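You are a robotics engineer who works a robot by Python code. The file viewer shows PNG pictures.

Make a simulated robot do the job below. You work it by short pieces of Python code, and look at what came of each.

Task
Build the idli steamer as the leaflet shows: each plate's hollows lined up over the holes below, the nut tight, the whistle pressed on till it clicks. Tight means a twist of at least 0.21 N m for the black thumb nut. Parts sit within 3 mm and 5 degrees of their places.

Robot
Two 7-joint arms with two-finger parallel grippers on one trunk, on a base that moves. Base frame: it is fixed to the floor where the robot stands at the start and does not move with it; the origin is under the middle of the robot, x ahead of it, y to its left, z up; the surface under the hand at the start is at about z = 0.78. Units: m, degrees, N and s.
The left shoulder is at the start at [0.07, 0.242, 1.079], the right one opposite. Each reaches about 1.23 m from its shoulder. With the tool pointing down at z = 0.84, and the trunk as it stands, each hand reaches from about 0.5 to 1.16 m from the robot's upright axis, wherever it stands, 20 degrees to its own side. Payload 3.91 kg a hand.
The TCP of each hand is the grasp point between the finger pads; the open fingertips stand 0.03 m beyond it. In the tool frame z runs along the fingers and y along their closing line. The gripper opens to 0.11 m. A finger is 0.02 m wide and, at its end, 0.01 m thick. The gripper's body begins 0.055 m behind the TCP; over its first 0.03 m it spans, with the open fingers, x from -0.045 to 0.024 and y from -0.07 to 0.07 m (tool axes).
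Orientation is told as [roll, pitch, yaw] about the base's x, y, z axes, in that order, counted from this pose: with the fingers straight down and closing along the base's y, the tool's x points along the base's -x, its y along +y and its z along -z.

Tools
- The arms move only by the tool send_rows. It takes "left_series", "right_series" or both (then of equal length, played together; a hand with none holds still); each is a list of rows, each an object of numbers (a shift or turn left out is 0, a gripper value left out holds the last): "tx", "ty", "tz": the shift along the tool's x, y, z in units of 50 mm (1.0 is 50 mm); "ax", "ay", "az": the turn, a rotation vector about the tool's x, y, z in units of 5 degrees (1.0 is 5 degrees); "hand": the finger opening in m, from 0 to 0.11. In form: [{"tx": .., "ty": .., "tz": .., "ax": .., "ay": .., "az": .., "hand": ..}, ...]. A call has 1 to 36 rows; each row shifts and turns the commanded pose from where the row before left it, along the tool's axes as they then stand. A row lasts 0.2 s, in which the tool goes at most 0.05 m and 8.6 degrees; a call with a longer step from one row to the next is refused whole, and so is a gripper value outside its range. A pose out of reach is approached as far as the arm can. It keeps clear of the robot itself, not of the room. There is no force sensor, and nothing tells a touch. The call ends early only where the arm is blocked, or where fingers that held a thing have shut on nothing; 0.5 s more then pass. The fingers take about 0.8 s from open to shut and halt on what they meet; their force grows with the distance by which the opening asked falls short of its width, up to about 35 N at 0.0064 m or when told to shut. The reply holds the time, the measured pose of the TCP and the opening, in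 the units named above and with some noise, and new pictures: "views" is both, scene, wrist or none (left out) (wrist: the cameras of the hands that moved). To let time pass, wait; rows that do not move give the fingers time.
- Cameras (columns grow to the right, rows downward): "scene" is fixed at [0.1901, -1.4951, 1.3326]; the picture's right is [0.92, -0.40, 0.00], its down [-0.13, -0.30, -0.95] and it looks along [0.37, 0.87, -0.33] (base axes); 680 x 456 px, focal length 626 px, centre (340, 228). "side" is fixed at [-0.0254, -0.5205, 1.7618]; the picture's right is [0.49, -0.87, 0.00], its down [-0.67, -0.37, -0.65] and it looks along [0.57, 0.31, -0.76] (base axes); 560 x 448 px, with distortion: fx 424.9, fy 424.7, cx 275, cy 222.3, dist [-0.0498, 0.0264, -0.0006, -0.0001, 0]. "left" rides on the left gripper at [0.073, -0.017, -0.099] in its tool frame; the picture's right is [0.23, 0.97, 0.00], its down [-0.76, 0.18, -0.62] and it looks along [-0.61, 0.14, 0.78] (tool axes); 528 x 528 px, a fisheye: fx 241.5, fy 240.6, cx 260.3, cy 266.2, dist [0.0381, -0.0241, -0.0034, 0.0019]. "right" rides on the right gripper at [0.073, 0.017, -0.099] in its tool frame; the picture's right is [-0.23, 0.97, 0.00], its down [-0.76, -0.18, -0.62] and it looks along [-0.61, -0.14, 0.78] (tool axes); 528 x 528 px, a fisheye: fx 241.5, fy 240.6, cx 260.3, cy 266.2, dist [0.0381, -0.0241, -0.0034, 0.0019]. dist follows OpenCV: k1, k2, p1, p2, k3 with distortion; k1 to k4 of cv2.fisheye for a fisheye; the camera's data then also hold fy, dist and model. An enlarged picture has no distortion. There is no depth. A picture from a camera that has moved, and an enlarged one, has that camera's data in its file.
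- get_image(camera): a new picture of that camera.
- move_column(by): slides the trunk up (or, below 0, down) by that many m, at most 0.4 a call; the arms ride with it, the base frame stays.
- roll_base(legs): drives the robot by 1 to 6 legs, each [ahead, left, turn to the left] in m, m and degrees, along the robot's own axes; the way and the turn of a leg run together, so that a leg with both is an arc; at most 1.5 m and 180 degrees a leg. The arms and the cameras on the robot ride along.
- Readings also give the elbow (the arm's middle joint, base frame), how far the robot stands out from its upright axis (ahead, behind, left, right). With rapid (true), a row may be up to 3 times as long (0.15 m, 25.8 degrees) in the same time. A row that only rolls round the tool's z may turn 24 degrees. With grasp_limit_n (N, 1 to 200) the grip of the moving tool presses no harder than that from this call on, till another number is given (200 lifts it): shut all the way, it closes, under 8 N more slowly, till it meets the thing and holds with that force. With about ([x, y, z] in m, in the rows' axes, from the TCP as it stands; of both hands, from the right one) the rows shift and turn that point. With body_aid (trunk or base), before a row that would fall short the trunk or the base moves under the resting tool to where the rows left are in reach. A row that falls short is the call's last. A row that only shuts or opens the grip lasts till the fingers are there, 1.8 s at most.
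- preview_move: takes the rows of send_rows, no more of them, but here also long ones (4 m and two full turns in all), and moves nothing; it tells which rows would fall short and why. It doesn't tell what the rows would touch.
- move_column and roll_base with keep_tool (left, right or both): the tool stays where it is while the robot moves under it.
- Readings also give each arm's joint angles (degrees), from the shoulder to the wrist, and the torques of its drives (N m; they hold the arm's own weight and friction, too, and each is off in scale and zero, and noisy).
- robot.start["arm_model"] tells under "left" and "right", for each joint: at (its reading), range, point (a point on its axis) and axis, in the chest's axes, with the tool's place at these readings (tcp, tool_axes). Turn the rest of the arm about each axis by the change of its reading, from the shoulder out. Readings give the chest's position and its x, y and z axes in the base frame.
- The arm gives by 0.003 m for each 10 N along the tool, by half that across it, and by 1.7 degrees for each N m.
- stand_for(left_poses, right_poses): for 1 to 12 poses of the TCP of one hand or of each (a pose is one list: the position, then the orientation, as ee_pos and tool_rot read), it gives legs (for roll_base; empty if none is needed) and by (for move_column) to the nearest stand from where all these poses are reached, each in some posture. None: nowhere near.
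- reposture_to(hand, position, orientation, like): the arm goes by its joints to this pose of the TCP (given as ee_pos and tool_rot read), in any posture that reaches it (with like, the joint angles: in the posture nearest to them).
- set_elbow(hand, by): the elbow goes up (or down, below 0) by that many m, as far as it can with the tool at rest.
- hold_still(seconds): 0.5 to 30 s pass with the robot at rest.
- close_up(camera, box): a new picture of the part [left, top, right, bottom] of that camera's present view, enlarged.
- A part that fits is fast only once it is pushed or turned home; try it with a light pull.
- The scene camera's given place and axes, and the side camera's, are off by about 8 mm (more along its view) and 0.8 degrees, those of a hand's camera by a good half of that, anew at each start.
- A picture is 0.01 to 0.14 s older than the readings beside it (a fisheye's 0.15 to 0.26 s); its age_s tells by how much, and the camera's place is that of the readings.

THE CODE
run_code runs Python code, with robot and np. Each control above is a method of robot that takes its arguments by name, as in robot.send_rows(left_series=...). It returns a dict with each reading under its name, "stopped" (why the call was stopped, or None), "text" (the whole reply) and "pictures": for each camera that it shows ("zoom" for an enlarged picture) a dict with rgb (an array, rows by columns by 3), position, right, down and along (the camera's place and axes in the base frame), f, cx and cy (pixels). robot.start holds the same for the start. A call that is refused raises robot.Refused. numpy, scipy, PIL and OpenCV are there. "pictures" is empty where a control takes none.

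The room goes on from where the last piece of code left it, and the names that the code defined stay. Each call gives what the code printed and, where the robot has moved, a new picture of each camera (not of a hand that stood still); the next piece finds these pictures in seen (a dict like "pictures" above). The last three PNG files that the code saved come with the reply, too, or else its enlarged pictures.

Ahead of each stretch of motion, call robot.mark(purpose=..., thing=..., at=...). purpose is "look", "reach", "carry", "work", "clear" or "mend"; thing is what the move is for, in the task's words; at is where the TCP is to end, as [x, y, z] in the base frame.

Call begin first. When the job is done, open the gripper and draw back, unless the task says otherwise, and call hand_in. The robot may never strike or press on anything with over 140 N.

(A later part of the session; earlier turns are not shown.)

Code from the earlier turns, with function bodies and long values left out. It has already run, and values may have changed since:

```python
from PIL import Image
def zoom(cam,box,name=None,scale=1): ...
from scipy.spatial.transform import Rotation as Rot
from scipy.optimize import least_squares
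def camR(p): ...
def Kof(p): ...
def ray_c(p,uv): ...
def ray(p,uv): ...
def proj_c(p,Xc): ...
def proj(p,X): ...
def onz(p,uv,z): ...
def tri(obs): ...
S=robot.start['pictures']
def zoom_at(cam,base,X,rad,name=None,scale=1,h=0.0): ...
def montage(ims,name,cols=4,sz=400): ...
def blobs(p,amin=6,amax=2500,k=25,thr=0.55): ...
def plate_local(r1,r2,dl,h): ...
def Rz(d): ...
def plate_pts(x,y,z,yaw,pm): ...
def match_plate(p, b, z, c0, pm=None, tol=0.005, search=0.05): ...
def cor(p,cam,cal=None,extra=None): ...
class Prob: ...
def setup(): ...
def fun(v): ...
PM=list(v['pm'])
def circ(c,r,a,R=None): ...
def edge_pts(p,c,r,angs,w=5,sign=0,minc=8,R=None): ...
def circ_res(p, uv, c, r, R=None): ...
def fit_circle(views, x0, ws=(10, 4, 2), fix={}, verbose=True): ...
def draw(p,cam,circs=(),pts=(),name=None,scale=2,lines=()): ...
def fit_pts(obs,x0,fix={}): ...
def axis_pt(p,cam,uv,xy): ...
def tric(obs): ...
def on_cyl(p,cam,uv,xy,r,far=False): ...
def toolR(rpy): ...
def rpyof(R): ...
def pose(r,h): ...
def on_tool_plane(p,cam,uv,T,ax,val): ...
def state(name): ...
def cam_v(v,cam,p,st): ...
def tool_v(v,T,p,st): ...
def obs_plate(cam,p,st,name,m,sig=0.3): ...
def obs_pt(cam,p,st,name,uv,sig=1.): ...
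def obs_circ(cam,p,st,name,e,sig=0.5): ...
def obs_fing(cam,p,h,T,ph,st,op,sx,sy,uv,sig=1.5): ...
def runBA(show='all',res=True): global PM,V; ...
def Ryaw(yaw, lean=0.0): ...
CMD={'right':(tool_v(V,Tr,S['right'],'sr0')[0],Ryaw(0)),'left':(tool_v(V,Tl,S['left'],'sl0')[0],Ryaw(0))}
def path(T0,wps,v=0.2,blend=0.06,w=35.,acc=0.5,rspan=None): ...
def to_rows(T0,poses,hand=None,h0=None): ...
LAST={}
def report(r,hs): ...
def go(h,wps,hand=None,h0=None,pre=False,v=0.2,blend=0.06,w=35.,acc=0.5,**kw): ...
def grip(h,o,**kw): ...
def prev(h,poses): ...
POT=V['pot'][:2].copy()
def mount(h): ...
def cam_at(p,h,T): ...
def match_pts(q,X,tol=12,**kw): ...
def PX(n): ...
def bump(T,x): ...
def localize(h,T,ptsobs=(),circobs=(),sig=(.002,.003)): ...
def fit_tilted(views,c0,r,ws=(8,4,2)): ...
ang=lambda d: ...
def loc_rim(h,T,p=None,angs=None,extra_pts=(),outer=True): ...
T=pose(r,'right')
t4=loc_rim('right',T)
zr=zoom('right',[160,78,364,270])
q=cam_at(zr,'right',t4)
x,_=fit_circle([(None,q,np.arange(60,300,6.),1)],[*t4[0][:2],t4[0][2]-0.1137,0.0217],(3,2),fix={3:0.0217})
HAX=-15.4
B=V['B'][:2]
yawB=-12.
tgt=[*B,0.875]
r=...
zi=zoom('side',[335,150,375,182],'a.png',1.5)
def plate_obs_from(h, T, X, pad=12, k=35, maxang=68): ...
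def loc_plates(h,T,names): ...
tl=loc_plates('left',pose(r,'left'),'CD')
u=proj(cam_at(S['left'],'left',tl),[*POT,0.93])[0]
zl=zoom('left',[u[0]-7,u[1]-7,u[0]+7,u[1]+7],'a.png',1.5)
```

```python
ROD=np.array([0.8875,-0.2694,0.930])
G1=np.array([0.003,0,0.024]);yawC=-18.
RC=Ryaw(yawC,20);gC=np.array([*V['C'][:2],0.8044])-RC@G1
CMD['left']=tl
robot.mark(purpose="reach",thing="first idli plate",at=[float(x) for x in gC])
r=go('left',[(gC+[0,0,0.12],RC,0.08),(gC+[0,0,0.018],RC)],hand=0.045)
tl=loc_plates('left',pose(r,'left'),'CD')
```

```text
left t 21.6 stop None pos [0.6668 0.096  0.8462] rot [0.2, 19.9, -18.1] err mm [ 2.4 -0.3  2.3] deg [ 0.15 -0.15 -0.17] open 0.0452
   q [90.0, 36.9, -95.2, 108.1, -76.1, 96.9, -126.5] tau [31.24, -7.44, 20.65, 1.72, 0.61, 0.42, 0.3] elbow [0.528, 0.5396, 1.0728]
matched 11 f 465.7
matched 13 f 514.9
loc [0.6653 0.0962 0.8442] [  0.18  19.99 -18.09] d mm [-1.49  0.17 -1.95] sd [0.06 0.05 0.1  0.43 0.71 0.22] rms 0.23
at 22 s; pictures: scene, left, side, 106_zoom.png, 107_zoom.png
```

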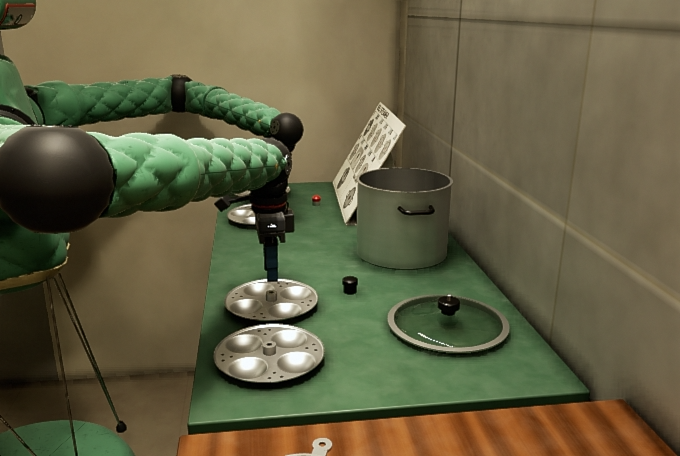

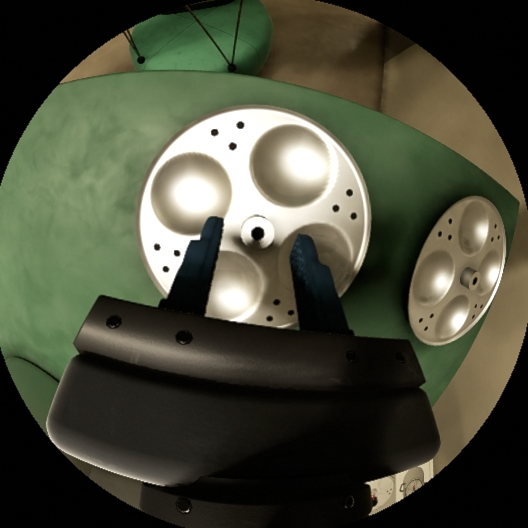

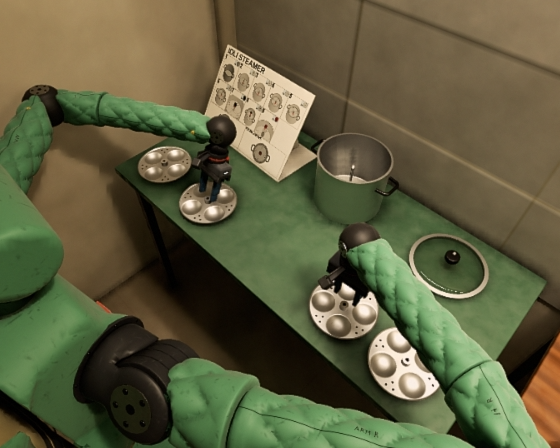

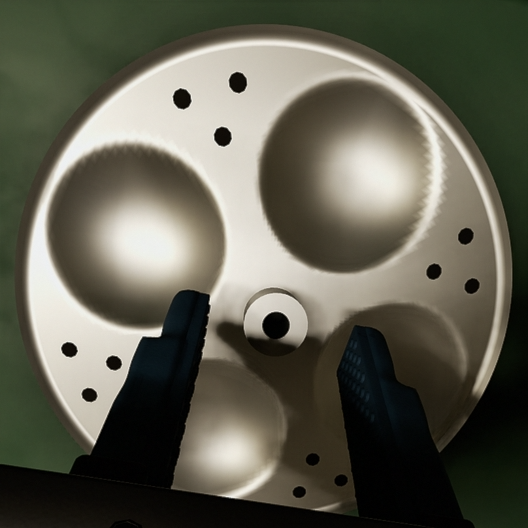

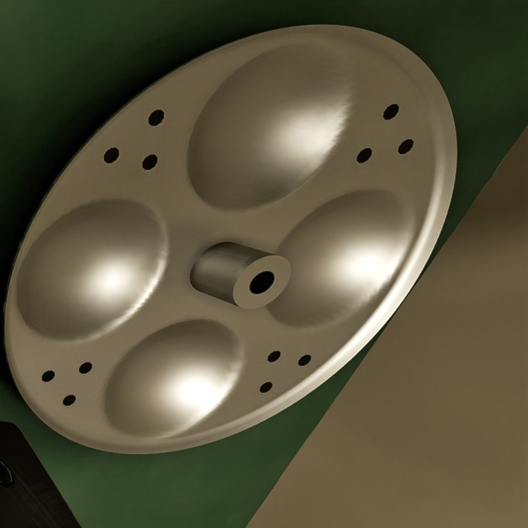

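```python
CMD['left']=tl
r=go('left',[(gC,RC)],hand=0.036,v=0.05,acc=0.2)
tl=loc_plates('left',pose(r,'left'),'CD');print('G',tl[0]+tl[1]@G1,V['C'],'low corner',(tl[0]+tl[1]@[-.01,0,.03])[2]-V['z'])
def inhand(h,Tguess):
    # plate pose (centre of top face, R) in the tool frame
    I=(np.zeros(3),np.eye(3));L=plate_local(*PM)
    z,idx,uv=plate_obs_from(h,I,L@Tguess[1].T+Tguess[0]);q=cam_at(z,h,I)
    def F(x):
        t=bump(Tguess,x);return (proj(q,L[idx]@t[1].T+t[0])-uv).ravel()
    s=least_squares(F,np.zeros(6),x_scale=1e-3,loss='soft_l1',f_scale=.5)
    print('in hand: shift mm',(s.x[:3]*1e3).round(2),'turn',np.degrees(s.x[3:]).round(2),'rms',np.sqrt((s.fun**2).mean()).round(2));return bump(Tguess,s.x)
def rel(T,X): return T[1].T@(X[0]-T[0]),T[1].T@X[1]
def comp(T,X): return T[0]+T[1]@X[0],T[1]@X[1]
def PT(n): return np.array([V[n][0],V[n][1],V['z'][0]]),Rz(V[n][2])
if np.linalg.norm(tl[0]-gC)<0.0015:
    r=grip('left',0.0);H1=inhand('left',rel(tl,PT('C')))
```

```text
left t 22.7 stop None pos [0.6648 0.0989 0.8272] rot [-0.3, 19.6, -17.8] err mm [0.4 2.6 1.3] deg [-0.39 -0.29  0.3 ] open 0.0362
   q [88.7, 37.2, -95.5, 108.3, -77.4, 95.5, -126.4] tau [30.81, -8.29, 23.81, 1.68, 0.39, 0.29, 0.41] elbow [0.5213, 0.539, 1.0648]
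matched 10 f 415.0
matched 12 f 210.1
loc [0.6637 0.0976 0.829 ] [ -0.01  19.87 -17.9 ] d mm [-1.09 -1.34  1.84] sd [0.08 0.06 0.11 0.66 1.51 0.37] rms 0.51
G [0.6533 0.1009 0.8075] [0.654  0.0998 9.5646] low corner [0.0044]
at 23 s; pictures: scene, left, side, 110_zoom.png, 111_zoom.png
```

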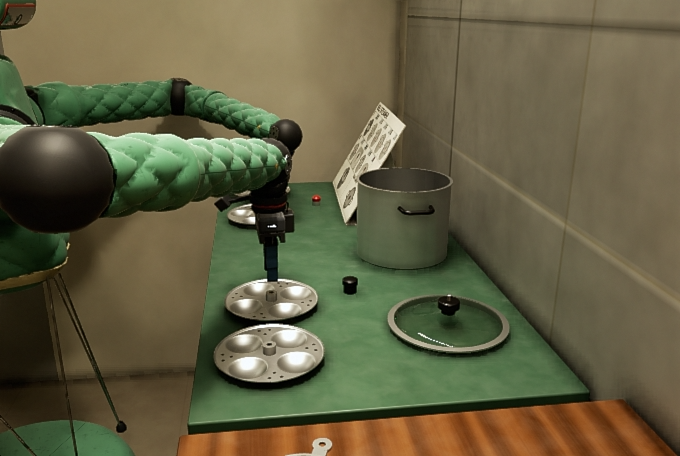

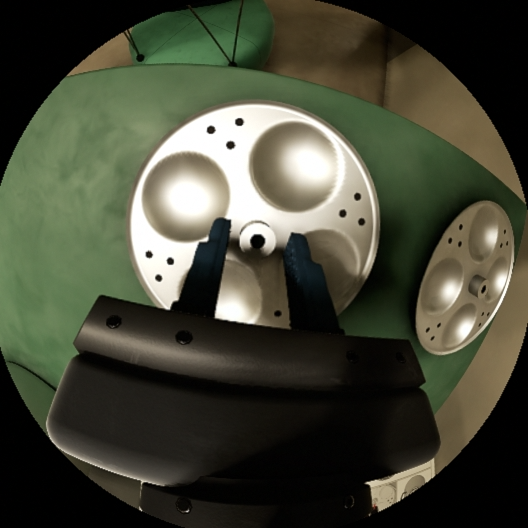

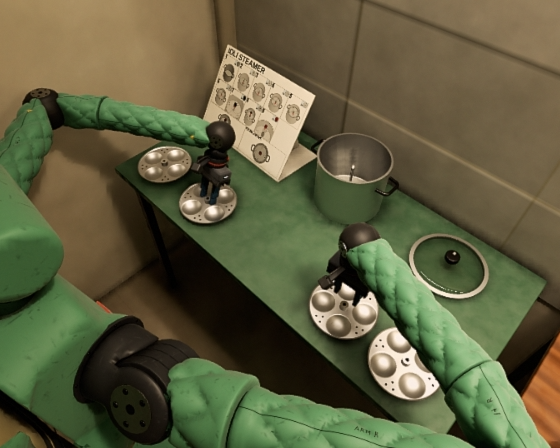

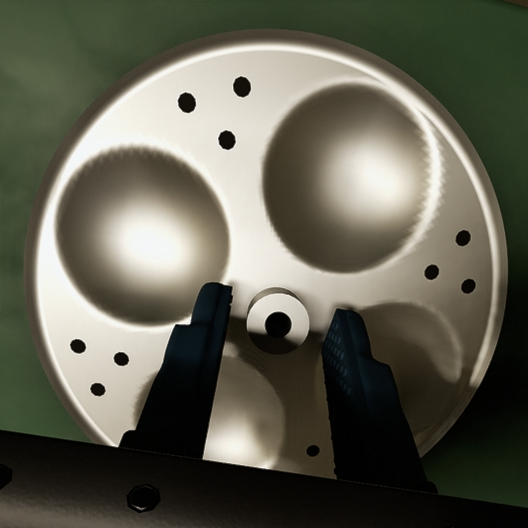

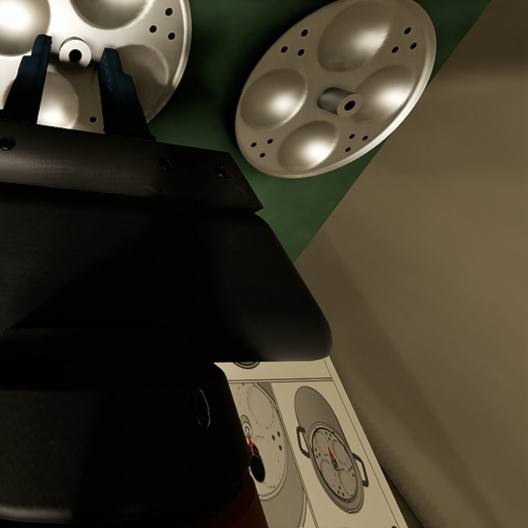

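```python
tl=loc_plates('left',pose(r,'left'),'C');print('G',tl[0]+tl[1]@G1,V['C'],'low corner',(tl[0]+tl[1]@[-.01,0,.03])[2]-V['z'])
p=robot.get_image(camera='left')['pictures']['left'];m=mount('left');R=camR(p)@m[1].T;print(p['position']-R@m[0],rpyof(R))
z=zoom('side',[195,185,225,209]);draw(z,'side',pts=[tl[0]+tl[1]@[sx*.0097,sy*.0189,.03] for sy in(1,-1) for sx in(1,-1)],name='a.png',scale=1.5);
```

```text
matched 11 f 415.0
loc [0.6637 0.0976 0.829 ] [ -0.05  19.83 -17.91] d mm [-1.12 -1.3   1.83] sd [0.14 0.12 0.12 2.22 2.96 0.68] rms 0.64
G [0.6532 0.101  0.8075] [0.654  0.0998 9.5646] low corner [0.0044]
[0.6637 0.0986 0.8267] [ -0.3479  19.7703 -17.712 ]
at 23 s; pictures: a.png
```

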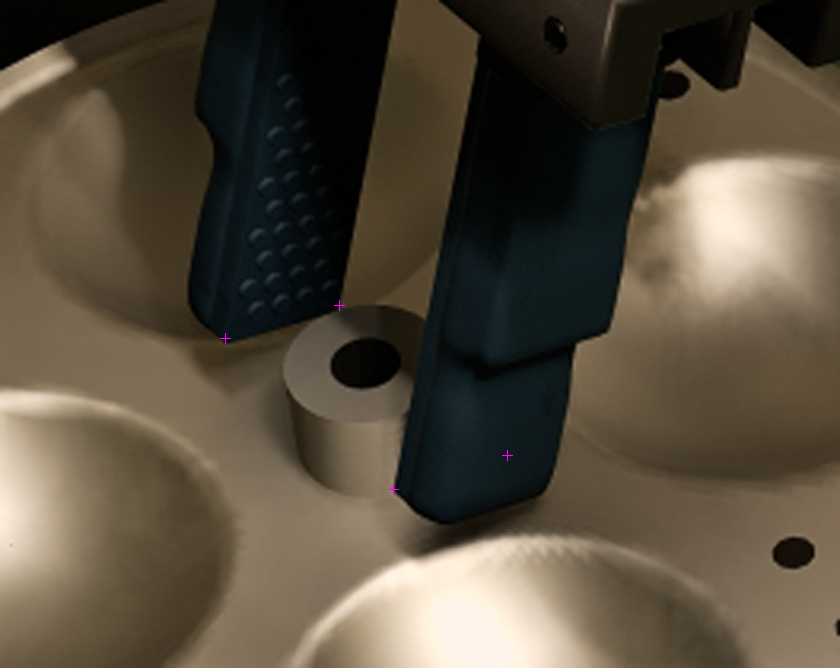

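```python
CMD['left']=(np.array([0.6638,0.0976,0.8281]),RC)
r=go('left',[(gC,RC)],hand=0.028,v=0.05,acc=0.2)
tl=loc_plates('left',pose(r,'left'),'C');print('G',tl[0]+tl[1]@G1,V['C'],'low corner',(tl[0]+tl[1]@[-.01,0,.03])[2]-V['z'])
if np.linalg.norm(tl[0]-gC)<0.002:
    r=grip('left',0.0);H1=inhand('left',rel(tl,PT('C')));print(H1[0],H1[1][:,2])
```

```text
left t 23.6 stop None pos [0.6648 0.0962 0.8259] rot [-0.3, 19.7, -17.8] err mm [ 0.4 -0.1 -0. ] deg [-0.36 -0.2   0.3 ] open 0.0281
   q [88.5, 37.1, -95.6, 108.2, -77.5, 95.5, -126.4] tau [31.24, -7.69, 22.48, 3.24, 0.48, 0.3, 0.59] elbow [0.5234, 0.5391, 1.0628]
matched 11 f 410.2
loc [0.6636 0.0966 0.8256] [ -0.31  19.77 -17.73] d mm [-1.16  0.4  -0.28] sd [0.12 0.1  0.12 1.77 2.59 0.69] rms 0.88
G [0.6532 0.0998 0.8041] [0.654  0.0998 9.5646] low corner [0.0009]
left t 24.2 stop None pos [0.6648 0.0957 0.8258] rot [-0.3, 19.8, -17.6] err mm [ 0.4 -0.6 -0.1] deg [-0.33 -0.1   0.5 ] open 0.0201
   q [88.5, 37.0, -95.6, 108.1, -77.5, 95.6, -126.3] tau [31.72, -9.48, 21.4, 1.61, 0.35, 0.46, 0.33] elbow [0.5249, 0.539, 1.0611]
matched 3 f 414.3
in hand: shift mm [ 0.28 -0.26  0.01] turn [-0.72 -0.01  2.55] rms 0.0
[-0.0011 -0.      0.0341] [ 0.3386 -0.0019 -0.9409]
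at 24 s; pictures: scene, left, side, 117_zoom.png, 119_zoom.png
```

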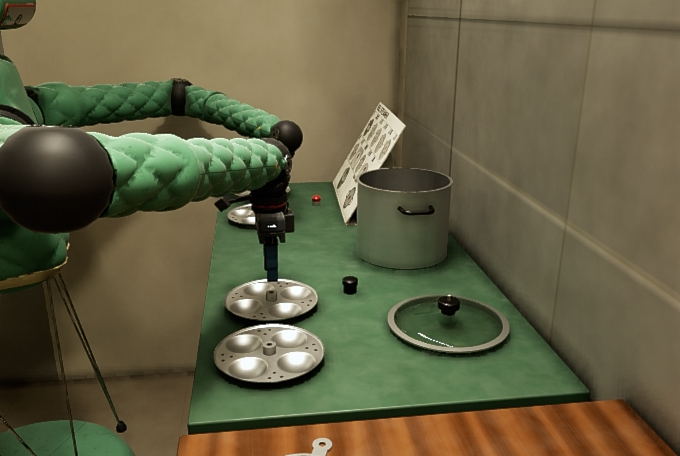

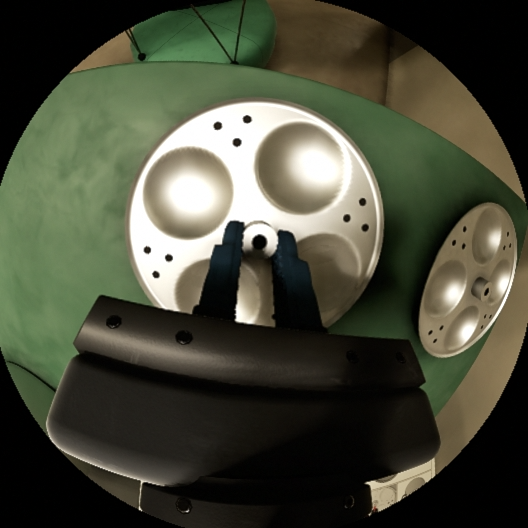

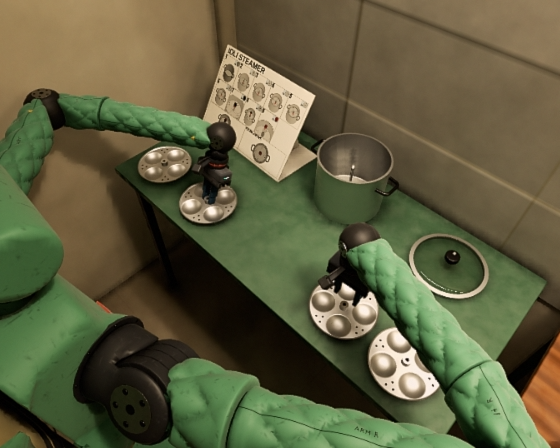

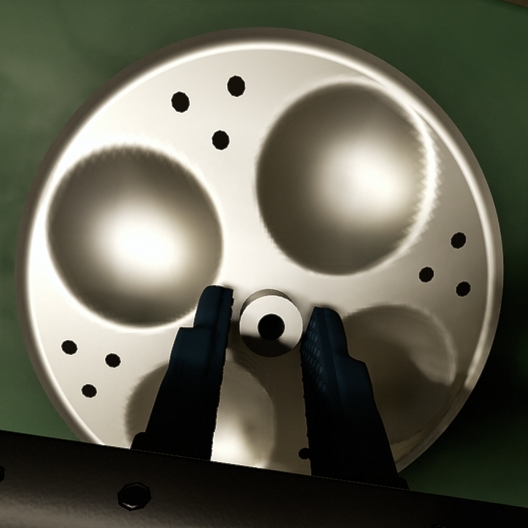

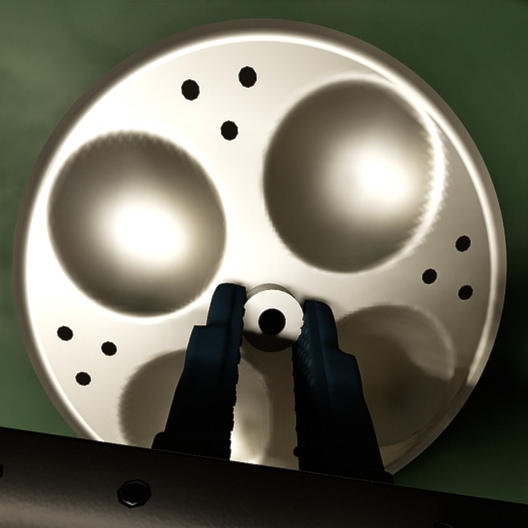

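```python
def fit_plate(qs,Tg,tolmm=0.004,search=20,dof=6,verbose=True,k=35,thr=0.55,rng=0.012):
    # qs: pictures whose cameras are given in the same frame as Tg
    L=plate_local(*PM);Bs=[blobs(q,k=k,thr=thr)[:,:2]+.5 for q in qs]
    def back(q,b,T,h=0):
        d=ray(q,b)@T[1];o=(q['position']-T[0])@T[1];return (o+d*((h-o[2])/d[:,2])[:,None])[:,:2]
    ok=[i for i in range(len(qs)) if len(Bs[i])];qs=[qs[i] for i in ok];Bs=[Bs[i] for i in ok]
    M=[]
    for q,b in zip(qs,Bs):
        P=back(q,b,Tg);best=(1e9,None)
        for a in np.arange(-search,search+.1,1.):
            X=(L[:12]@Rz(a).T)[:,:2];D=(P[None]-X[:,None])
            for d in D.reshape(-1,2):
                if np.linalg.norm(d)>rng: continue
                e=np.linalg.norm(D-d,axis=2);s=np.minimum(e.min(1),tolmm).sum()+0.05*np.linalg.norm(d)
                if s<best[0]: best=(s,e)
        e=best[1];M.append([] if e is None else [(i,b[e[i].argmin()]) for i in range(12) if e[i].min()<tolmm])
    T=Tg
    for it in range(3):
        def F(x):
            t=bump(Tg,x);return np.concatenate([(proj(q,L[[i for i,_ in m]]@t[1].T+t[0])-np.array([u for _,u in m])).ravel() for q,m in zip(qs,M) if m]+[x[:3]/.02,x[3:]/.3]+([x[3:5]/1e-4] if dof<6 else [])+([x[2:3]/1e-5] if dof<4 else []))
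        s=least_squares(F,np.zeros(6),x_scale=1e-3,loss='soft_l1',f_scale=.3);T=bump(Tg,s.x);M=[]
        for q,b in zip(qs,Bs):
            e=np.linalg.norm(proj(q,L@T[1].T+T[0])[:,None]-b[None],axis=2);M.append([(i,b[e[i].argmin()]) for i in range(13) if e[i].min()<(3 if it==0 else 1.2)])
    if verbose: print('plate',T[0],'rpy',Rot.from_matrix(T[1]).as_euler('zyx',degrees=True)[::-1].round(2),'shift mm',(s.x[:3]*1e3).round(2),'turn',np.degrees(s.x[3:]).round(2),'n',[len(m) for m in M],'rms',np.sqrt((s.fun**2).mean()).round(2))
    return T
I0=(np.zeros(3),np.eye(3))
def hzoom(h,T,X,pad=12,maxang=62):
    base=cam_at(S[h],h,T);u=proj(base,X);Xc=(X-base['position'])@camR(base);th=np.degrees(np.arctan2(np.hypot(Xc[:,0],Xc[:,1]),Xc[:,2]));u=u[th<maxang]
    return zoom(h,np.clip([u[:,0].min()-pad,u[:,1].min()-pad,u[:,0].max()+pad,u[:,1].max()+pad],0,528))
def fzoom(cam,X,pad=6):
    u=proj(cor(S[cam],cam),X);return cor(zoom(cam,[u[:,0].min()-pad,u[:,1].min()-pad,u[:,0].max()+pad,u[:,1].max()+pad]),cam)
def holes(T): return plate_local(*PM)@T[1].T+T[0]
def inhand(h,Hg): return fit_plate([cam_at(hzoom(h,I0,holes(Hg)),h,I0)],Hg)
def inv(T): return -T[1].T@T[0],T[1].T
H1=inhand('left',rel(tl,PT('C')))
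PZ=V['z'][0]-0.7795  # plate face above its hub's foot
def tool_for(H,xy,zfoot,yaw): return comp((np.array([xy[0],xy[1],zfoot+PZ]),Rz(yaw)),inv(H))
Y1=HAX+45+90
CMD['left']=tl
y0=Rot.from_matrix(comp(tl,H1)[1]).as_euler('zyx',degrees=True)[0];C=V['C'][:2];print(y0)
wps=[(*tool_for(H1,C,0.85,y0),0.04),(*tool_for(H1,C+0.3*(ROD[:2]-C),1.0,y0+0.5*(Y1-y0)),0.08),(*tool_for(H1,ROD[:2],1.0,Y1),0.025),tool_for(H1,ROD[:2],0.968,Y1)]
print([ (w[0],rpyof(w[1])) for w in wps])
go('left',wps,pre=True,v=0.18,acc=0.35,w=38)
prev('left',[w[:2] for w in wps]+[tool_for(H1,ROD[:2],0.8067,Y1)])
```

```text
plate [-0.0012 -0.      0.0341] rpy [ 179.79   19.89 -155.4 ] shift mm [ 0.26 -0.28 -0.01] turn [-0.81 -0.11  2.54] n [10] rms 0.07
6.9009134095151285
[(array([0.664 , 0.0967, 0.896 ]), array([ -0.2069,  19.8906, -17.6984])), (array([ 0.7321, -0.0043,  1.046 ]), array([-0.2069, 19.8906, 38.6512])), (array([ 0.8864, -0.259 ,  1.046 ]), array([-0.2069, 19.8906, 95.0007])), (array([ 0.8864, -0.259 ,  1.014 ]), array([-0.2069, 19.8906, 95.0007]))]
22 every row is in reach
every row is in reach
at 24 s; pictures: scene, side, 121_zoom.png
```

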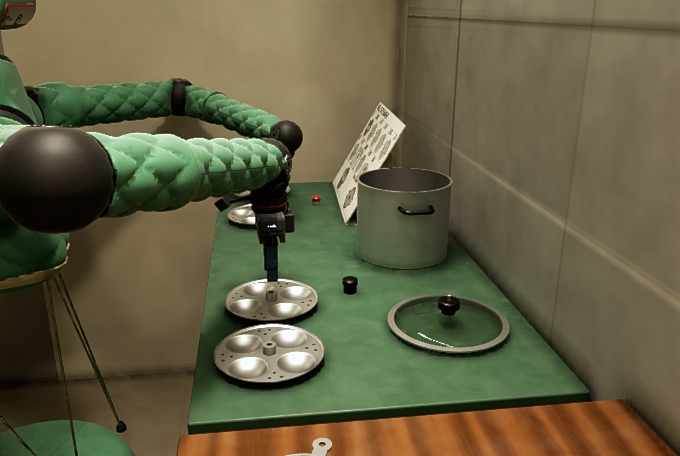

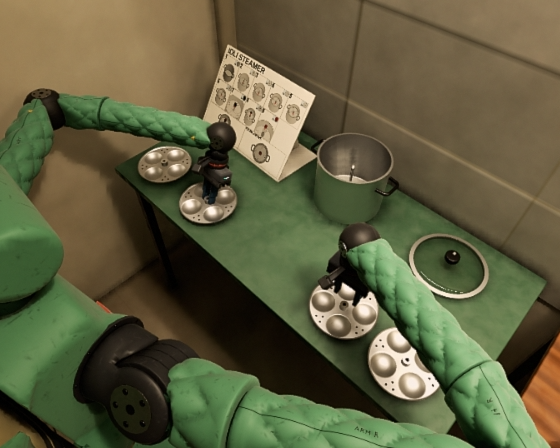

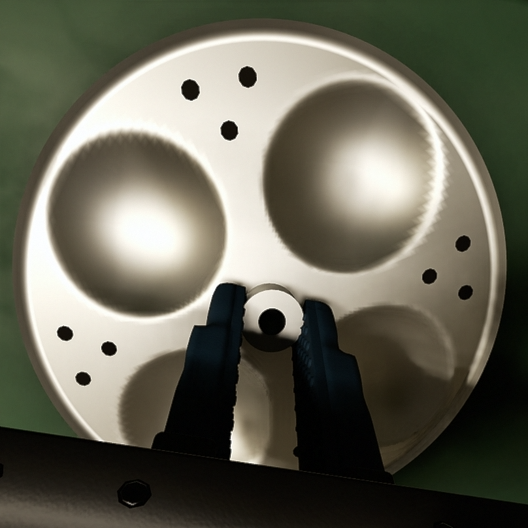

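```python
wps[-1]=tool_for(H1,ROD[:2],0.949,Y1)
robot.mark(purpose="carry",thing="first idli plate",at=[float(x) for x in tool_for(H1,ROD[:2],0.8067,Y1)[0]])
r=go('left',wps,v=0.18,acc=0.3,w=38)
import time;time.sleep(0.5)
H1=inhand('left',H1)
Pg=comp(pose(r,'left'),H1);q1=fzoom('scene',holes(Pg));q2=fzoom('side',holes(Pg))
P1=fit_plate([q1,q2],Pg)
tl=loc_rim('left',pose(r,'left'),angs=np.arange(-85-55,-85+55,1.5));print(comp(tl,H1)[0])
print('foot off mm',((P1[0]-P1[1][:,2]*PZ)-ROD)*1e3)
Image.fromarray(q1['rgb']).save('a.png');Image.fromarray(q2['rgb']).save('b.png')
```

```text
left t 29.1 stop None pos [ 0.8875 -0.2616  0.9939] rot [-0.2, 20.0, 94.8] err mm [ 1.1 -2.6 -1.1] deg [-0.11 -0.   -0.2 ] open 0.02
   q [101.9, 2.7, -97.7, 65.3, -68.5, 69.9, -25.1] tau [39.8, -5.78, 20.62, -1.59, 0.31, -0.33, 0.36] elbow [0.6005, 0.2291, 1.1856]
plate [-0.0013 -0.      0.0341] rpy [ 179.82   19.8  -155.45] shift mm [-0.13  0.01 -0.  ] turn [0.01 0.09 0.05] n [10] rms 0.02
plate [ 0.8875 -0.2699  0.962 ] rpy [ -0.12  -0.04 119.37] shift mm [-1.01  2.08  0.53] turn [ 0.08 -0.01  0.02] n [13, 9] rms 0.15
loc [ 0.8865 -0.26    0.9972] [-0.18 19.93 94.8 ] d mm [-1.04  1.63  3.25] sd [0.29 0.39 0.54 3.32 2.99 3.  ] rms 1.42
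loc [ 0.8864 -0.26    0.9971] [-0.18 19.94 94.81] d mm [-1.06  1.58  3.16] sd [0.29 0.39 0.56 3.21 2.99 3.  ] rms 0.29
[ 0.8874 -0.2704  0.9646]
foot off mm [ 0.0206 -0.5395 18.4096]
at 29 s; pictures: scene, left, side, a.png, b.png
```

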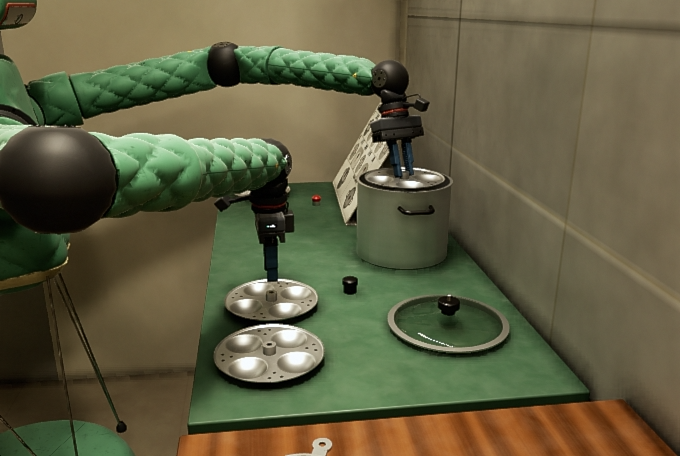

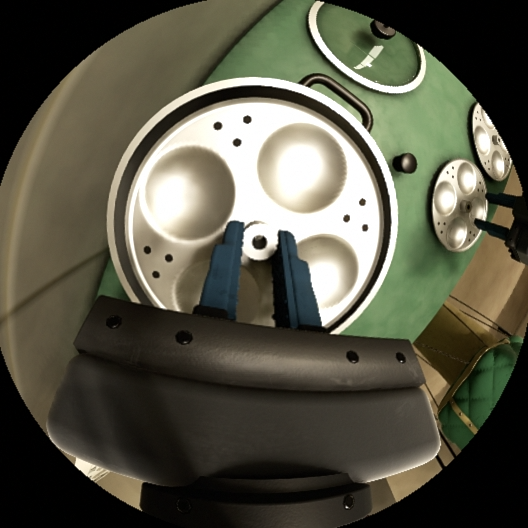

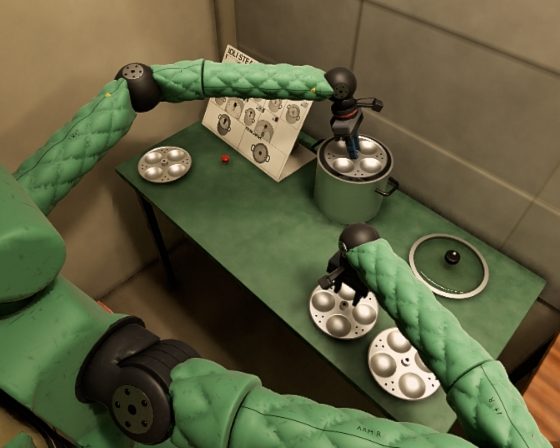

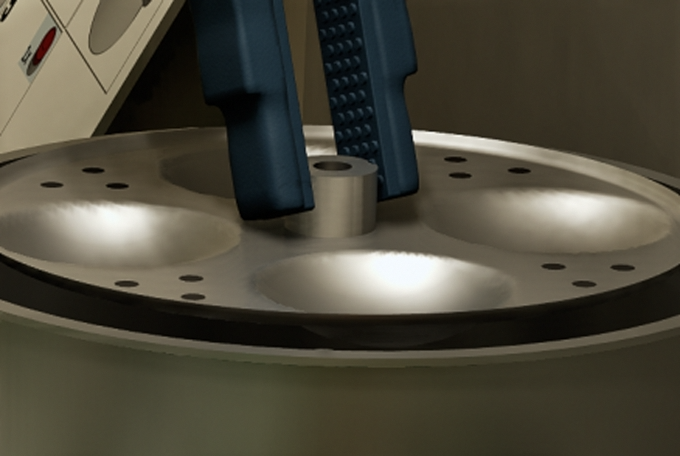

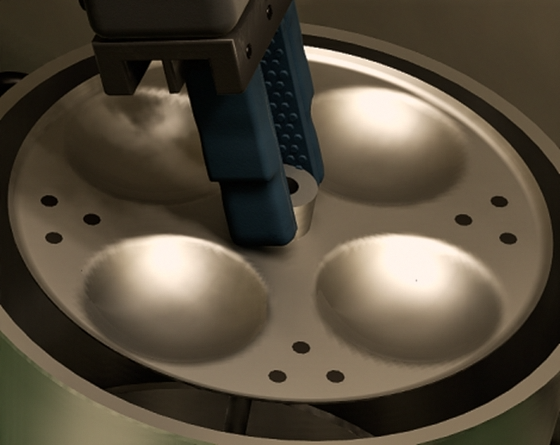

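```python
def where_plate(h,H,Pg=None,cams=('scene','side')):
    Pg=Pg or comp(pose(LAST['r'],h),H);qs=[fzoom(c,holes(Pg)) for c in cams]
    P=fit_plate(qs,Pg,search=6);f=P[0]-P[1][:,2]*PZ;print('foot',f,'off mm',((f-ROD)*1e3).round(2));return P,f
CMD['left']=comp(P1,inv(H1))
r=go('left',[tool_for(H1,ROD[:2],0.9335,Y1)],v=0.04,acc=0.15)
time.sleep(0.3)
P1,f=where_plate('left',H1)
if np.linalg.norm((f-ROD)[:2])<0.0009:
    CMD['left']=comp(P1,inv(H1))
    r=go('left',[(*tool_for(H1,ROD[:2],0.931,Y1),0.001),tool_for(H1,ROD[:2],0.922,Y1)],v=0.025,acc=0.1)
    time.sleep(0.3)
    inhand('left',H1);P1,f=where_plate('left',H1)
```

```text
left t 30.2 stop None pos [ 0.8866 -0.2595  0.9788] rot [-0.2, 19.9, 94.8] err mm [ 0.1 -0.4 -0.8] deg [-0.1  -0.03 -0.25] open 0.02
   q [101.0, 2.9, -98.1, 65.9, -69.1, 69.0, -24.8] tau [39.96, -4.85, 21.76, -1.63, 0.53, -0.56, 0.14] elbow [0.6013, 0.2333, 1.1802]
plate [ 0.8861 -0.2691  0.9458] rpy [ -0.09  -0.01 119.33] shift mm [-1.5   0.71 -0.49] turn [ 0.01  0.02 -0.02] n [8, 9] rms 0.16
foot [ 0.8861 -0.2691  0.9323] off mm [-1.38  0.26  2.27]
at 30 s; pictures: scene, left, side, 132_zoom.png, 133_zoom.png
```

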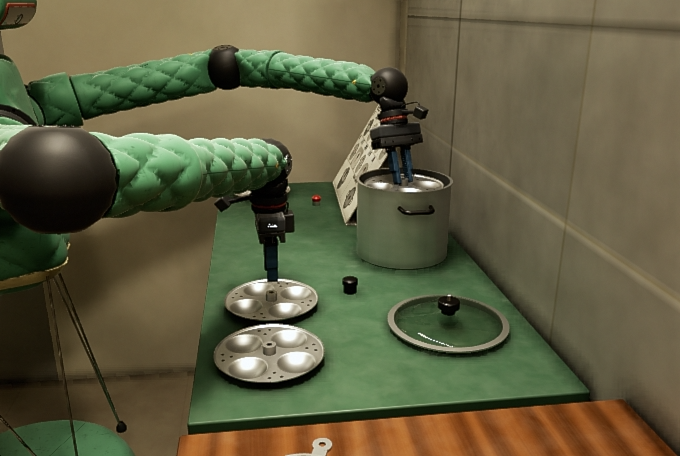

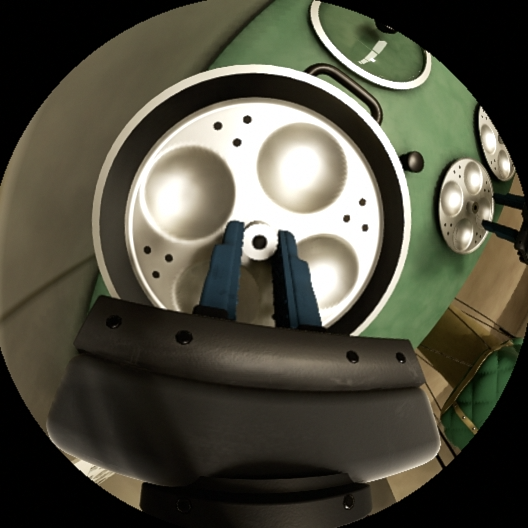

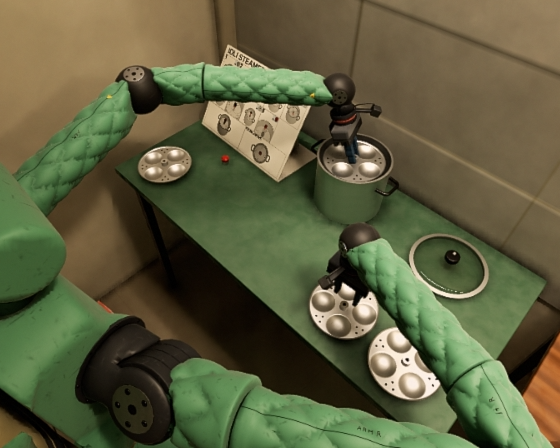

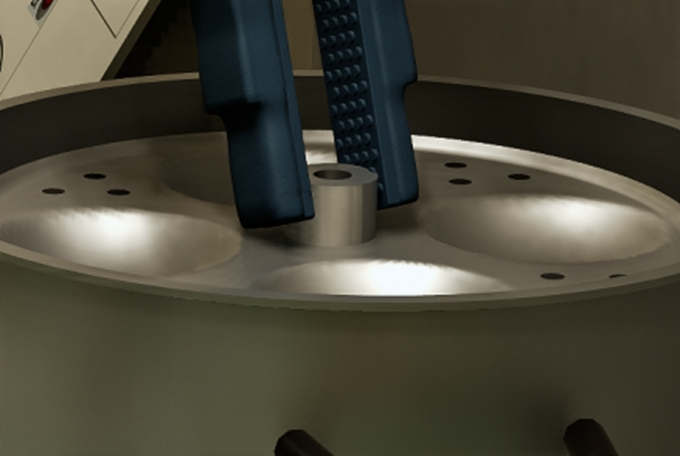

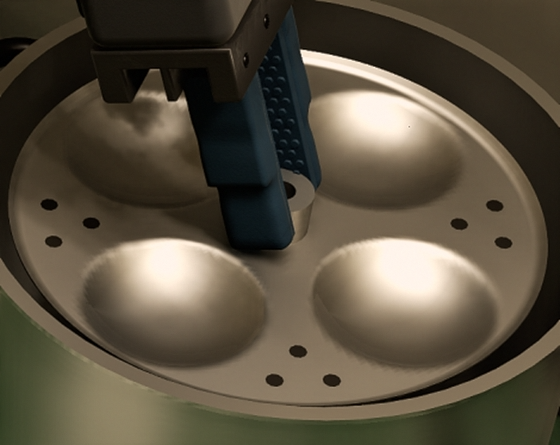

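```python
def go_poses(h,poses,hand=None,h0=None,**kw):
    rows=to_rows(CMD[h],poses,hand,h0);r=robot.send_rows(**{h+'_series':rows},**kw);CMD[h]=poses[-1];report(r,[h])
    if r['stopped']: print(r['text']);raise RuntimeError('stopped')
    return r
CMD['left']=comp(P1,inv(H1));t0=CMD['left'];d=np.r_[(ROD-f)[:2],0]
r=go_poses('left',[(t0[0]+d+[0,0,-z],t0[1]) for z in(0.0003,0.002,0.005,0.008,0.010)])
time.sleep(0.3)
inhand('left',H1);P1,f=where_plate('left',H1)
```

```text
left t 31.6 stop None pos [ 0.8877 -0.2587  0.9693] rot [-0.2, 20.0, 94.8] err mm [1.2 0.4 1. ] deg [-0.11 -0.03  0.02] open 0.02
   q [100.5, 2.9, -98.3, 65.9, -69.5, 68.6, -25.0] tau [40.68, -7.07, 19.63, -2.04, 0.48, -0.49, 0.4] elbow [0.6041, 0.2317, 1.1734]
plate [-0.0013 -0.      0.0341] rpy [ 179.85   19.77 -155.48] shift mm [-0.01  0.   -0.  ] turn [0.02 0.03 0.02] n [10] rms 0.03
plate [ 0.8871 -0.2691  0.9365] rpy [ -0.11  -0.05 119.28] shift mm [-1.67  0.   -0.34] turn [ 0.09 -0.01 -0.08] n [7, 9] rms 0.2
foot [ 0.8871 -0.2691  0.9229] off mm [-0.44  0.29 -7.07]
at 32 s; pictures: scene, left, side, 136_zoom.png, 137_zoom.png, 138_zoom.png
```

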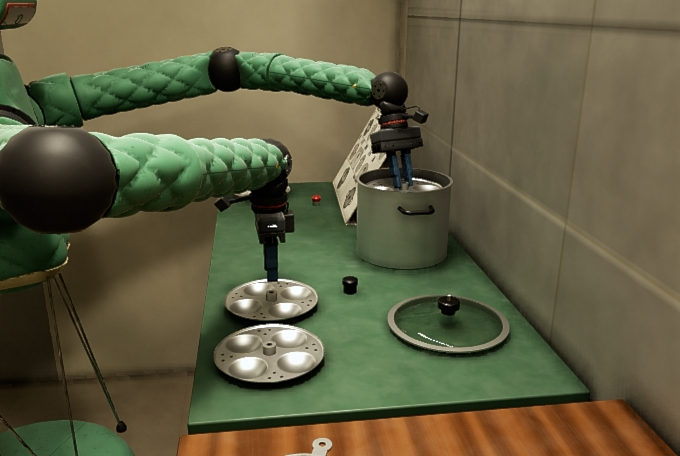

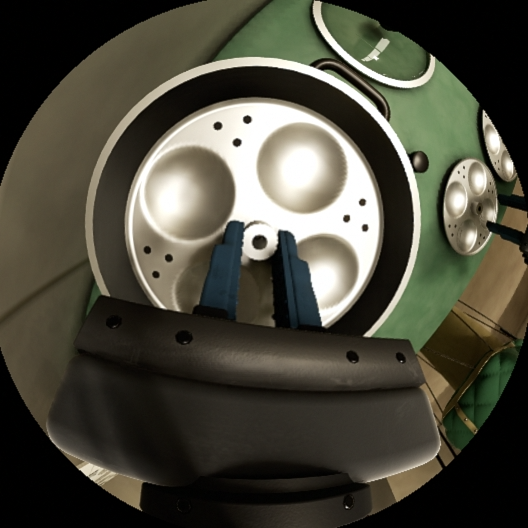

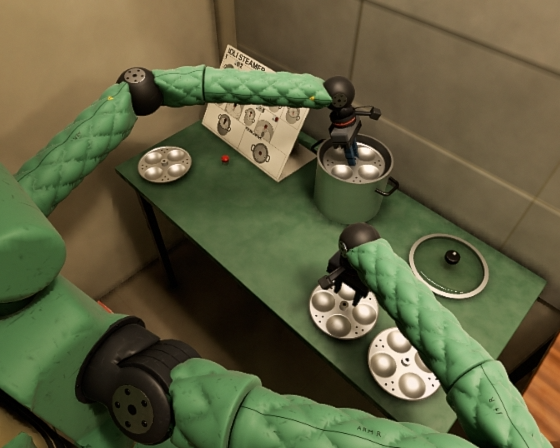

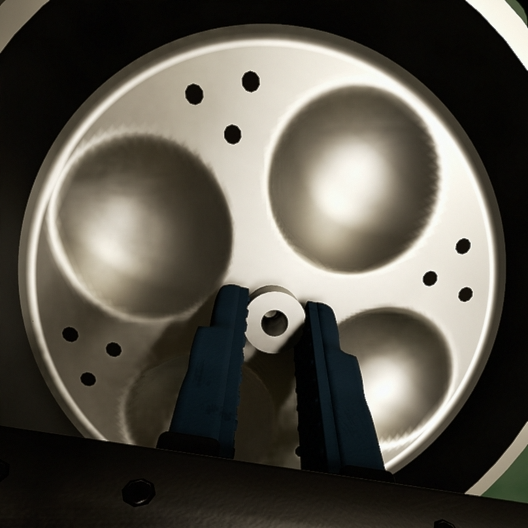

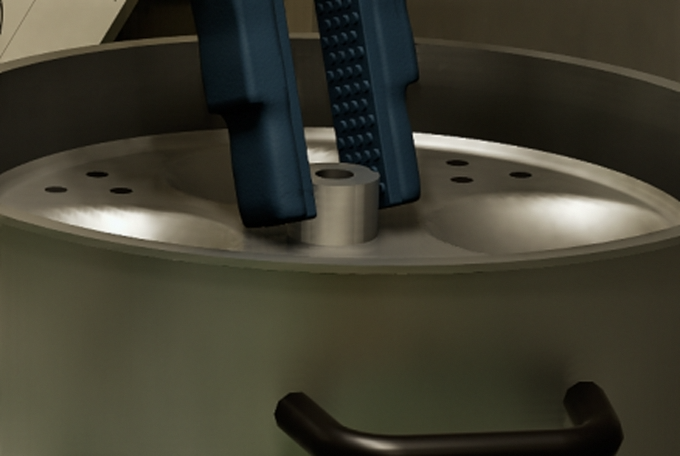

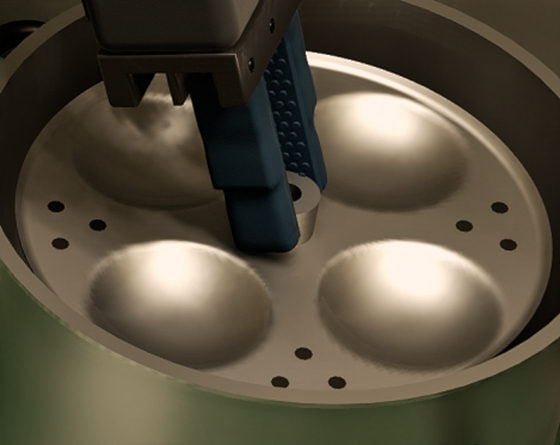

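```python
CMD['left']=comp(P1,inv(H1))
r=go('left',[tool_for(H1,ROD[:2],0.829,Y1)],v=0.06,acc=0.15)
time.sleep(0.3)
H1=inhand('left',H1)
tl=loc_rim('left',pose(r,'left'));P=comp(tl,H1);print(P[0]-[0,0,PZ], (P[0]-ROD)*1e3)
print('rod tip in tool',tl[1].T@(ROD-tl[0]))
z=zoom('side',[310,110,400,195]);draw(z,'side',[V['pot']],[ROD],name='a.png');z=zoom('scene',[345,110,465,200]);draw(z,'scene',[V['pot']],name='b.png',scale=1.5);
```

```text
left t 33.9 stop None pos [ 0.8882 -0.2607  0.8741] rot [0.0, 19.8, 95.3] err mm [ 1.7 -1.6 -1. ] deg [-0.02  0.17  0.19] open 0.02
   q [96.1, 2.6, -102.0, 66.4, -71.9, 63.1, -24.7] tau [40.5, -6.56, 21.09, -0.57, 0.13, -0.27, 0.25] elbow [0.6105, 0.2345, 1.1259]
plate [-0.0013 -0.      0.0341] rpy [ 179.84   19.77 -155.49] shift mm [-0.   -0.01 -0.02] turn [0.   0.03 0.04] n [9] rms 0.02
loc [ 0.8877 -0.2606  0.8754] [-0.   19.81 95.3 ] d mm [-0.53  0.05  1.34] sd [2.04 1.95 0.62 2.99 2.99 3.  ] rms 0.61
loc [ 0.8877 -0.2607  0.8754] [-0.   19.81 95.3 ] d mm [-0.54  0.05  1.32] sd [2.04 1.95 0.62 2.98 2.98 3.  ] rms 0.59
[ 0.8886 -0.2709  0.8294] [  1.15    -1.5216 -87.062 ]
rod tip in tool [ 0.0267  0.001  -0.0484]
at 34 s; pictures: scene, left, side, a.png, b.png
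```

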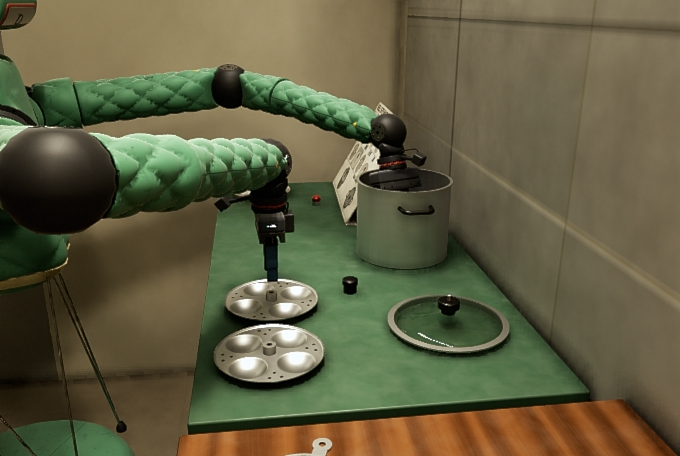

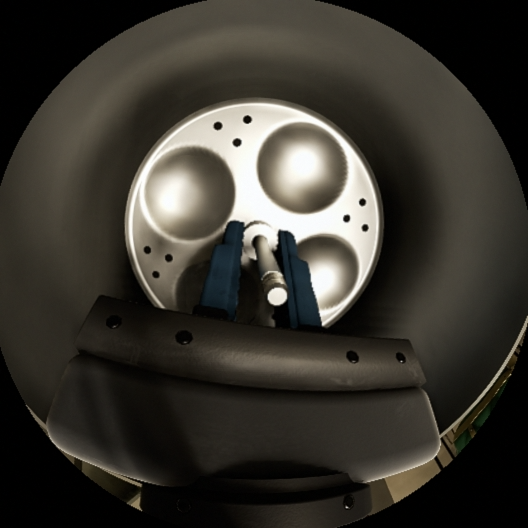

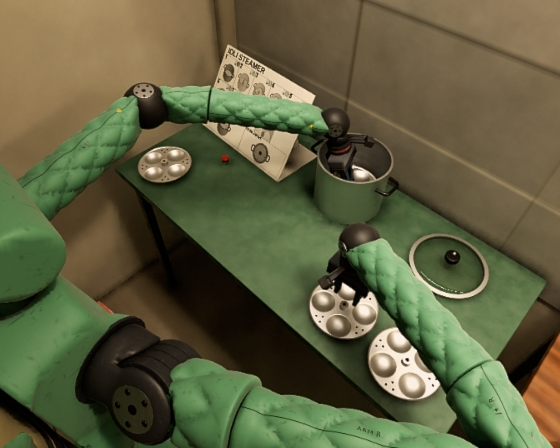

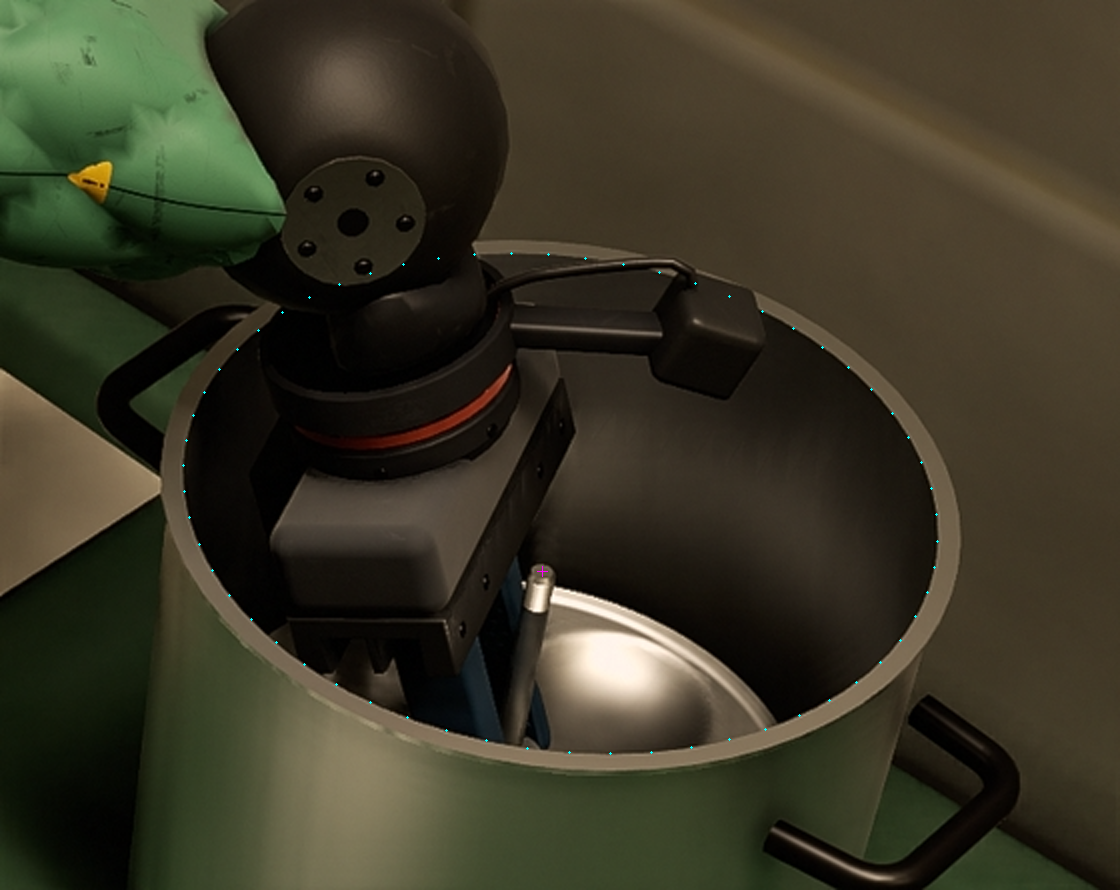

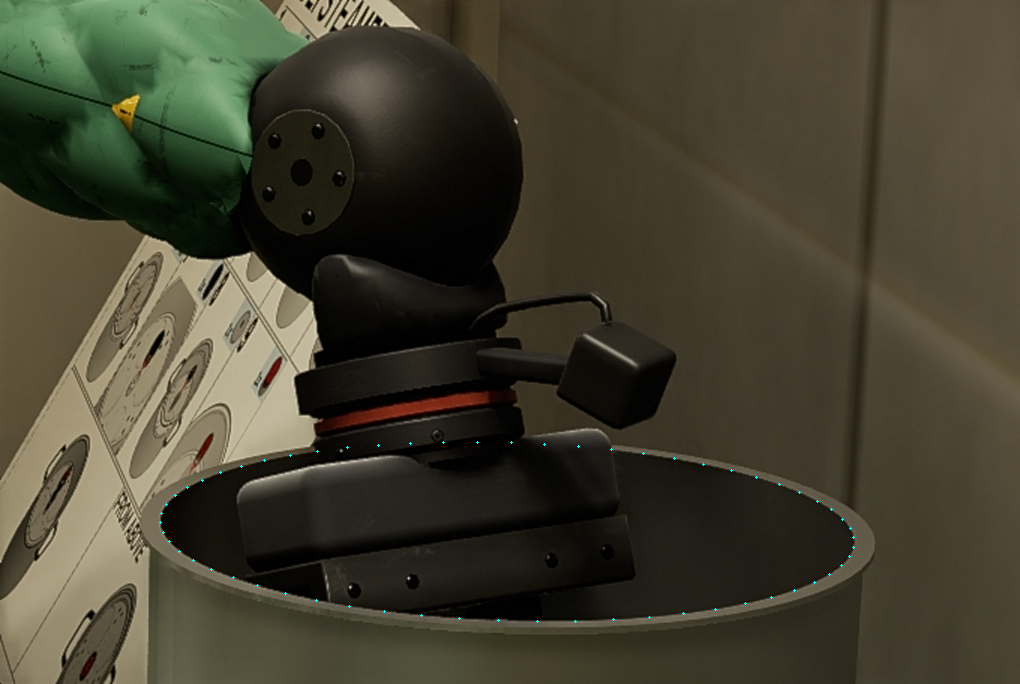

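```python
t0=CMD['left']
r=go('left',[(t0[0]+[-0.0003,0.0006,-0.0235],t0[1])],v=0.03,acc=0.08)
time.sleep(0.3)
Hn=inhand('left',H1)
print('foot by reading',comp(pose(r,'left'),Hn)[0]-[0,0,PZ])
z=zoom('left',[235,220,335,360]);q=cam_at(z,'left',I0)
n=Hn[1][:,2]
draw(q,None,[[*(Hn[0]+n*(0.930-zf-PZ)),0.003,Hn[1]] for zf in(0.8067,)],name='a.png',scale=1.5)
z=zoom('side',[310,110,400,195]);draw(z,'side',[V['pot']],[ROD],name='b.png');
```

```text
left t 35.5 stop None pos [ 0.8872 -0.2601  0.8523] rot [0.0, 19.8, 95.3] err mm [ 1.  -1.6  0.7] deg [-0.02  0.17  0.19] open 0.02
   q [94.7, 2.4, -102.5, 66.1, -72.7, 62.0, -24.9] tau [40.06, -7.93, 21.02, -0.11, 0.25, -0.34, 0.09] elbow [0.6112, 0.2311, 1.1128]
plate [-0.0013 -0.      0.0341] rpy [ 179.84   19.77 -155.5 ] shift mm [-0.    0.    0.01] turn [0.   0.   0.01] n [9] rms 0.02
foot by reading [ 0.8882 -0.2704  0.8062]
at 36 s; pictures: scene, left, side, a.png, b.png
```

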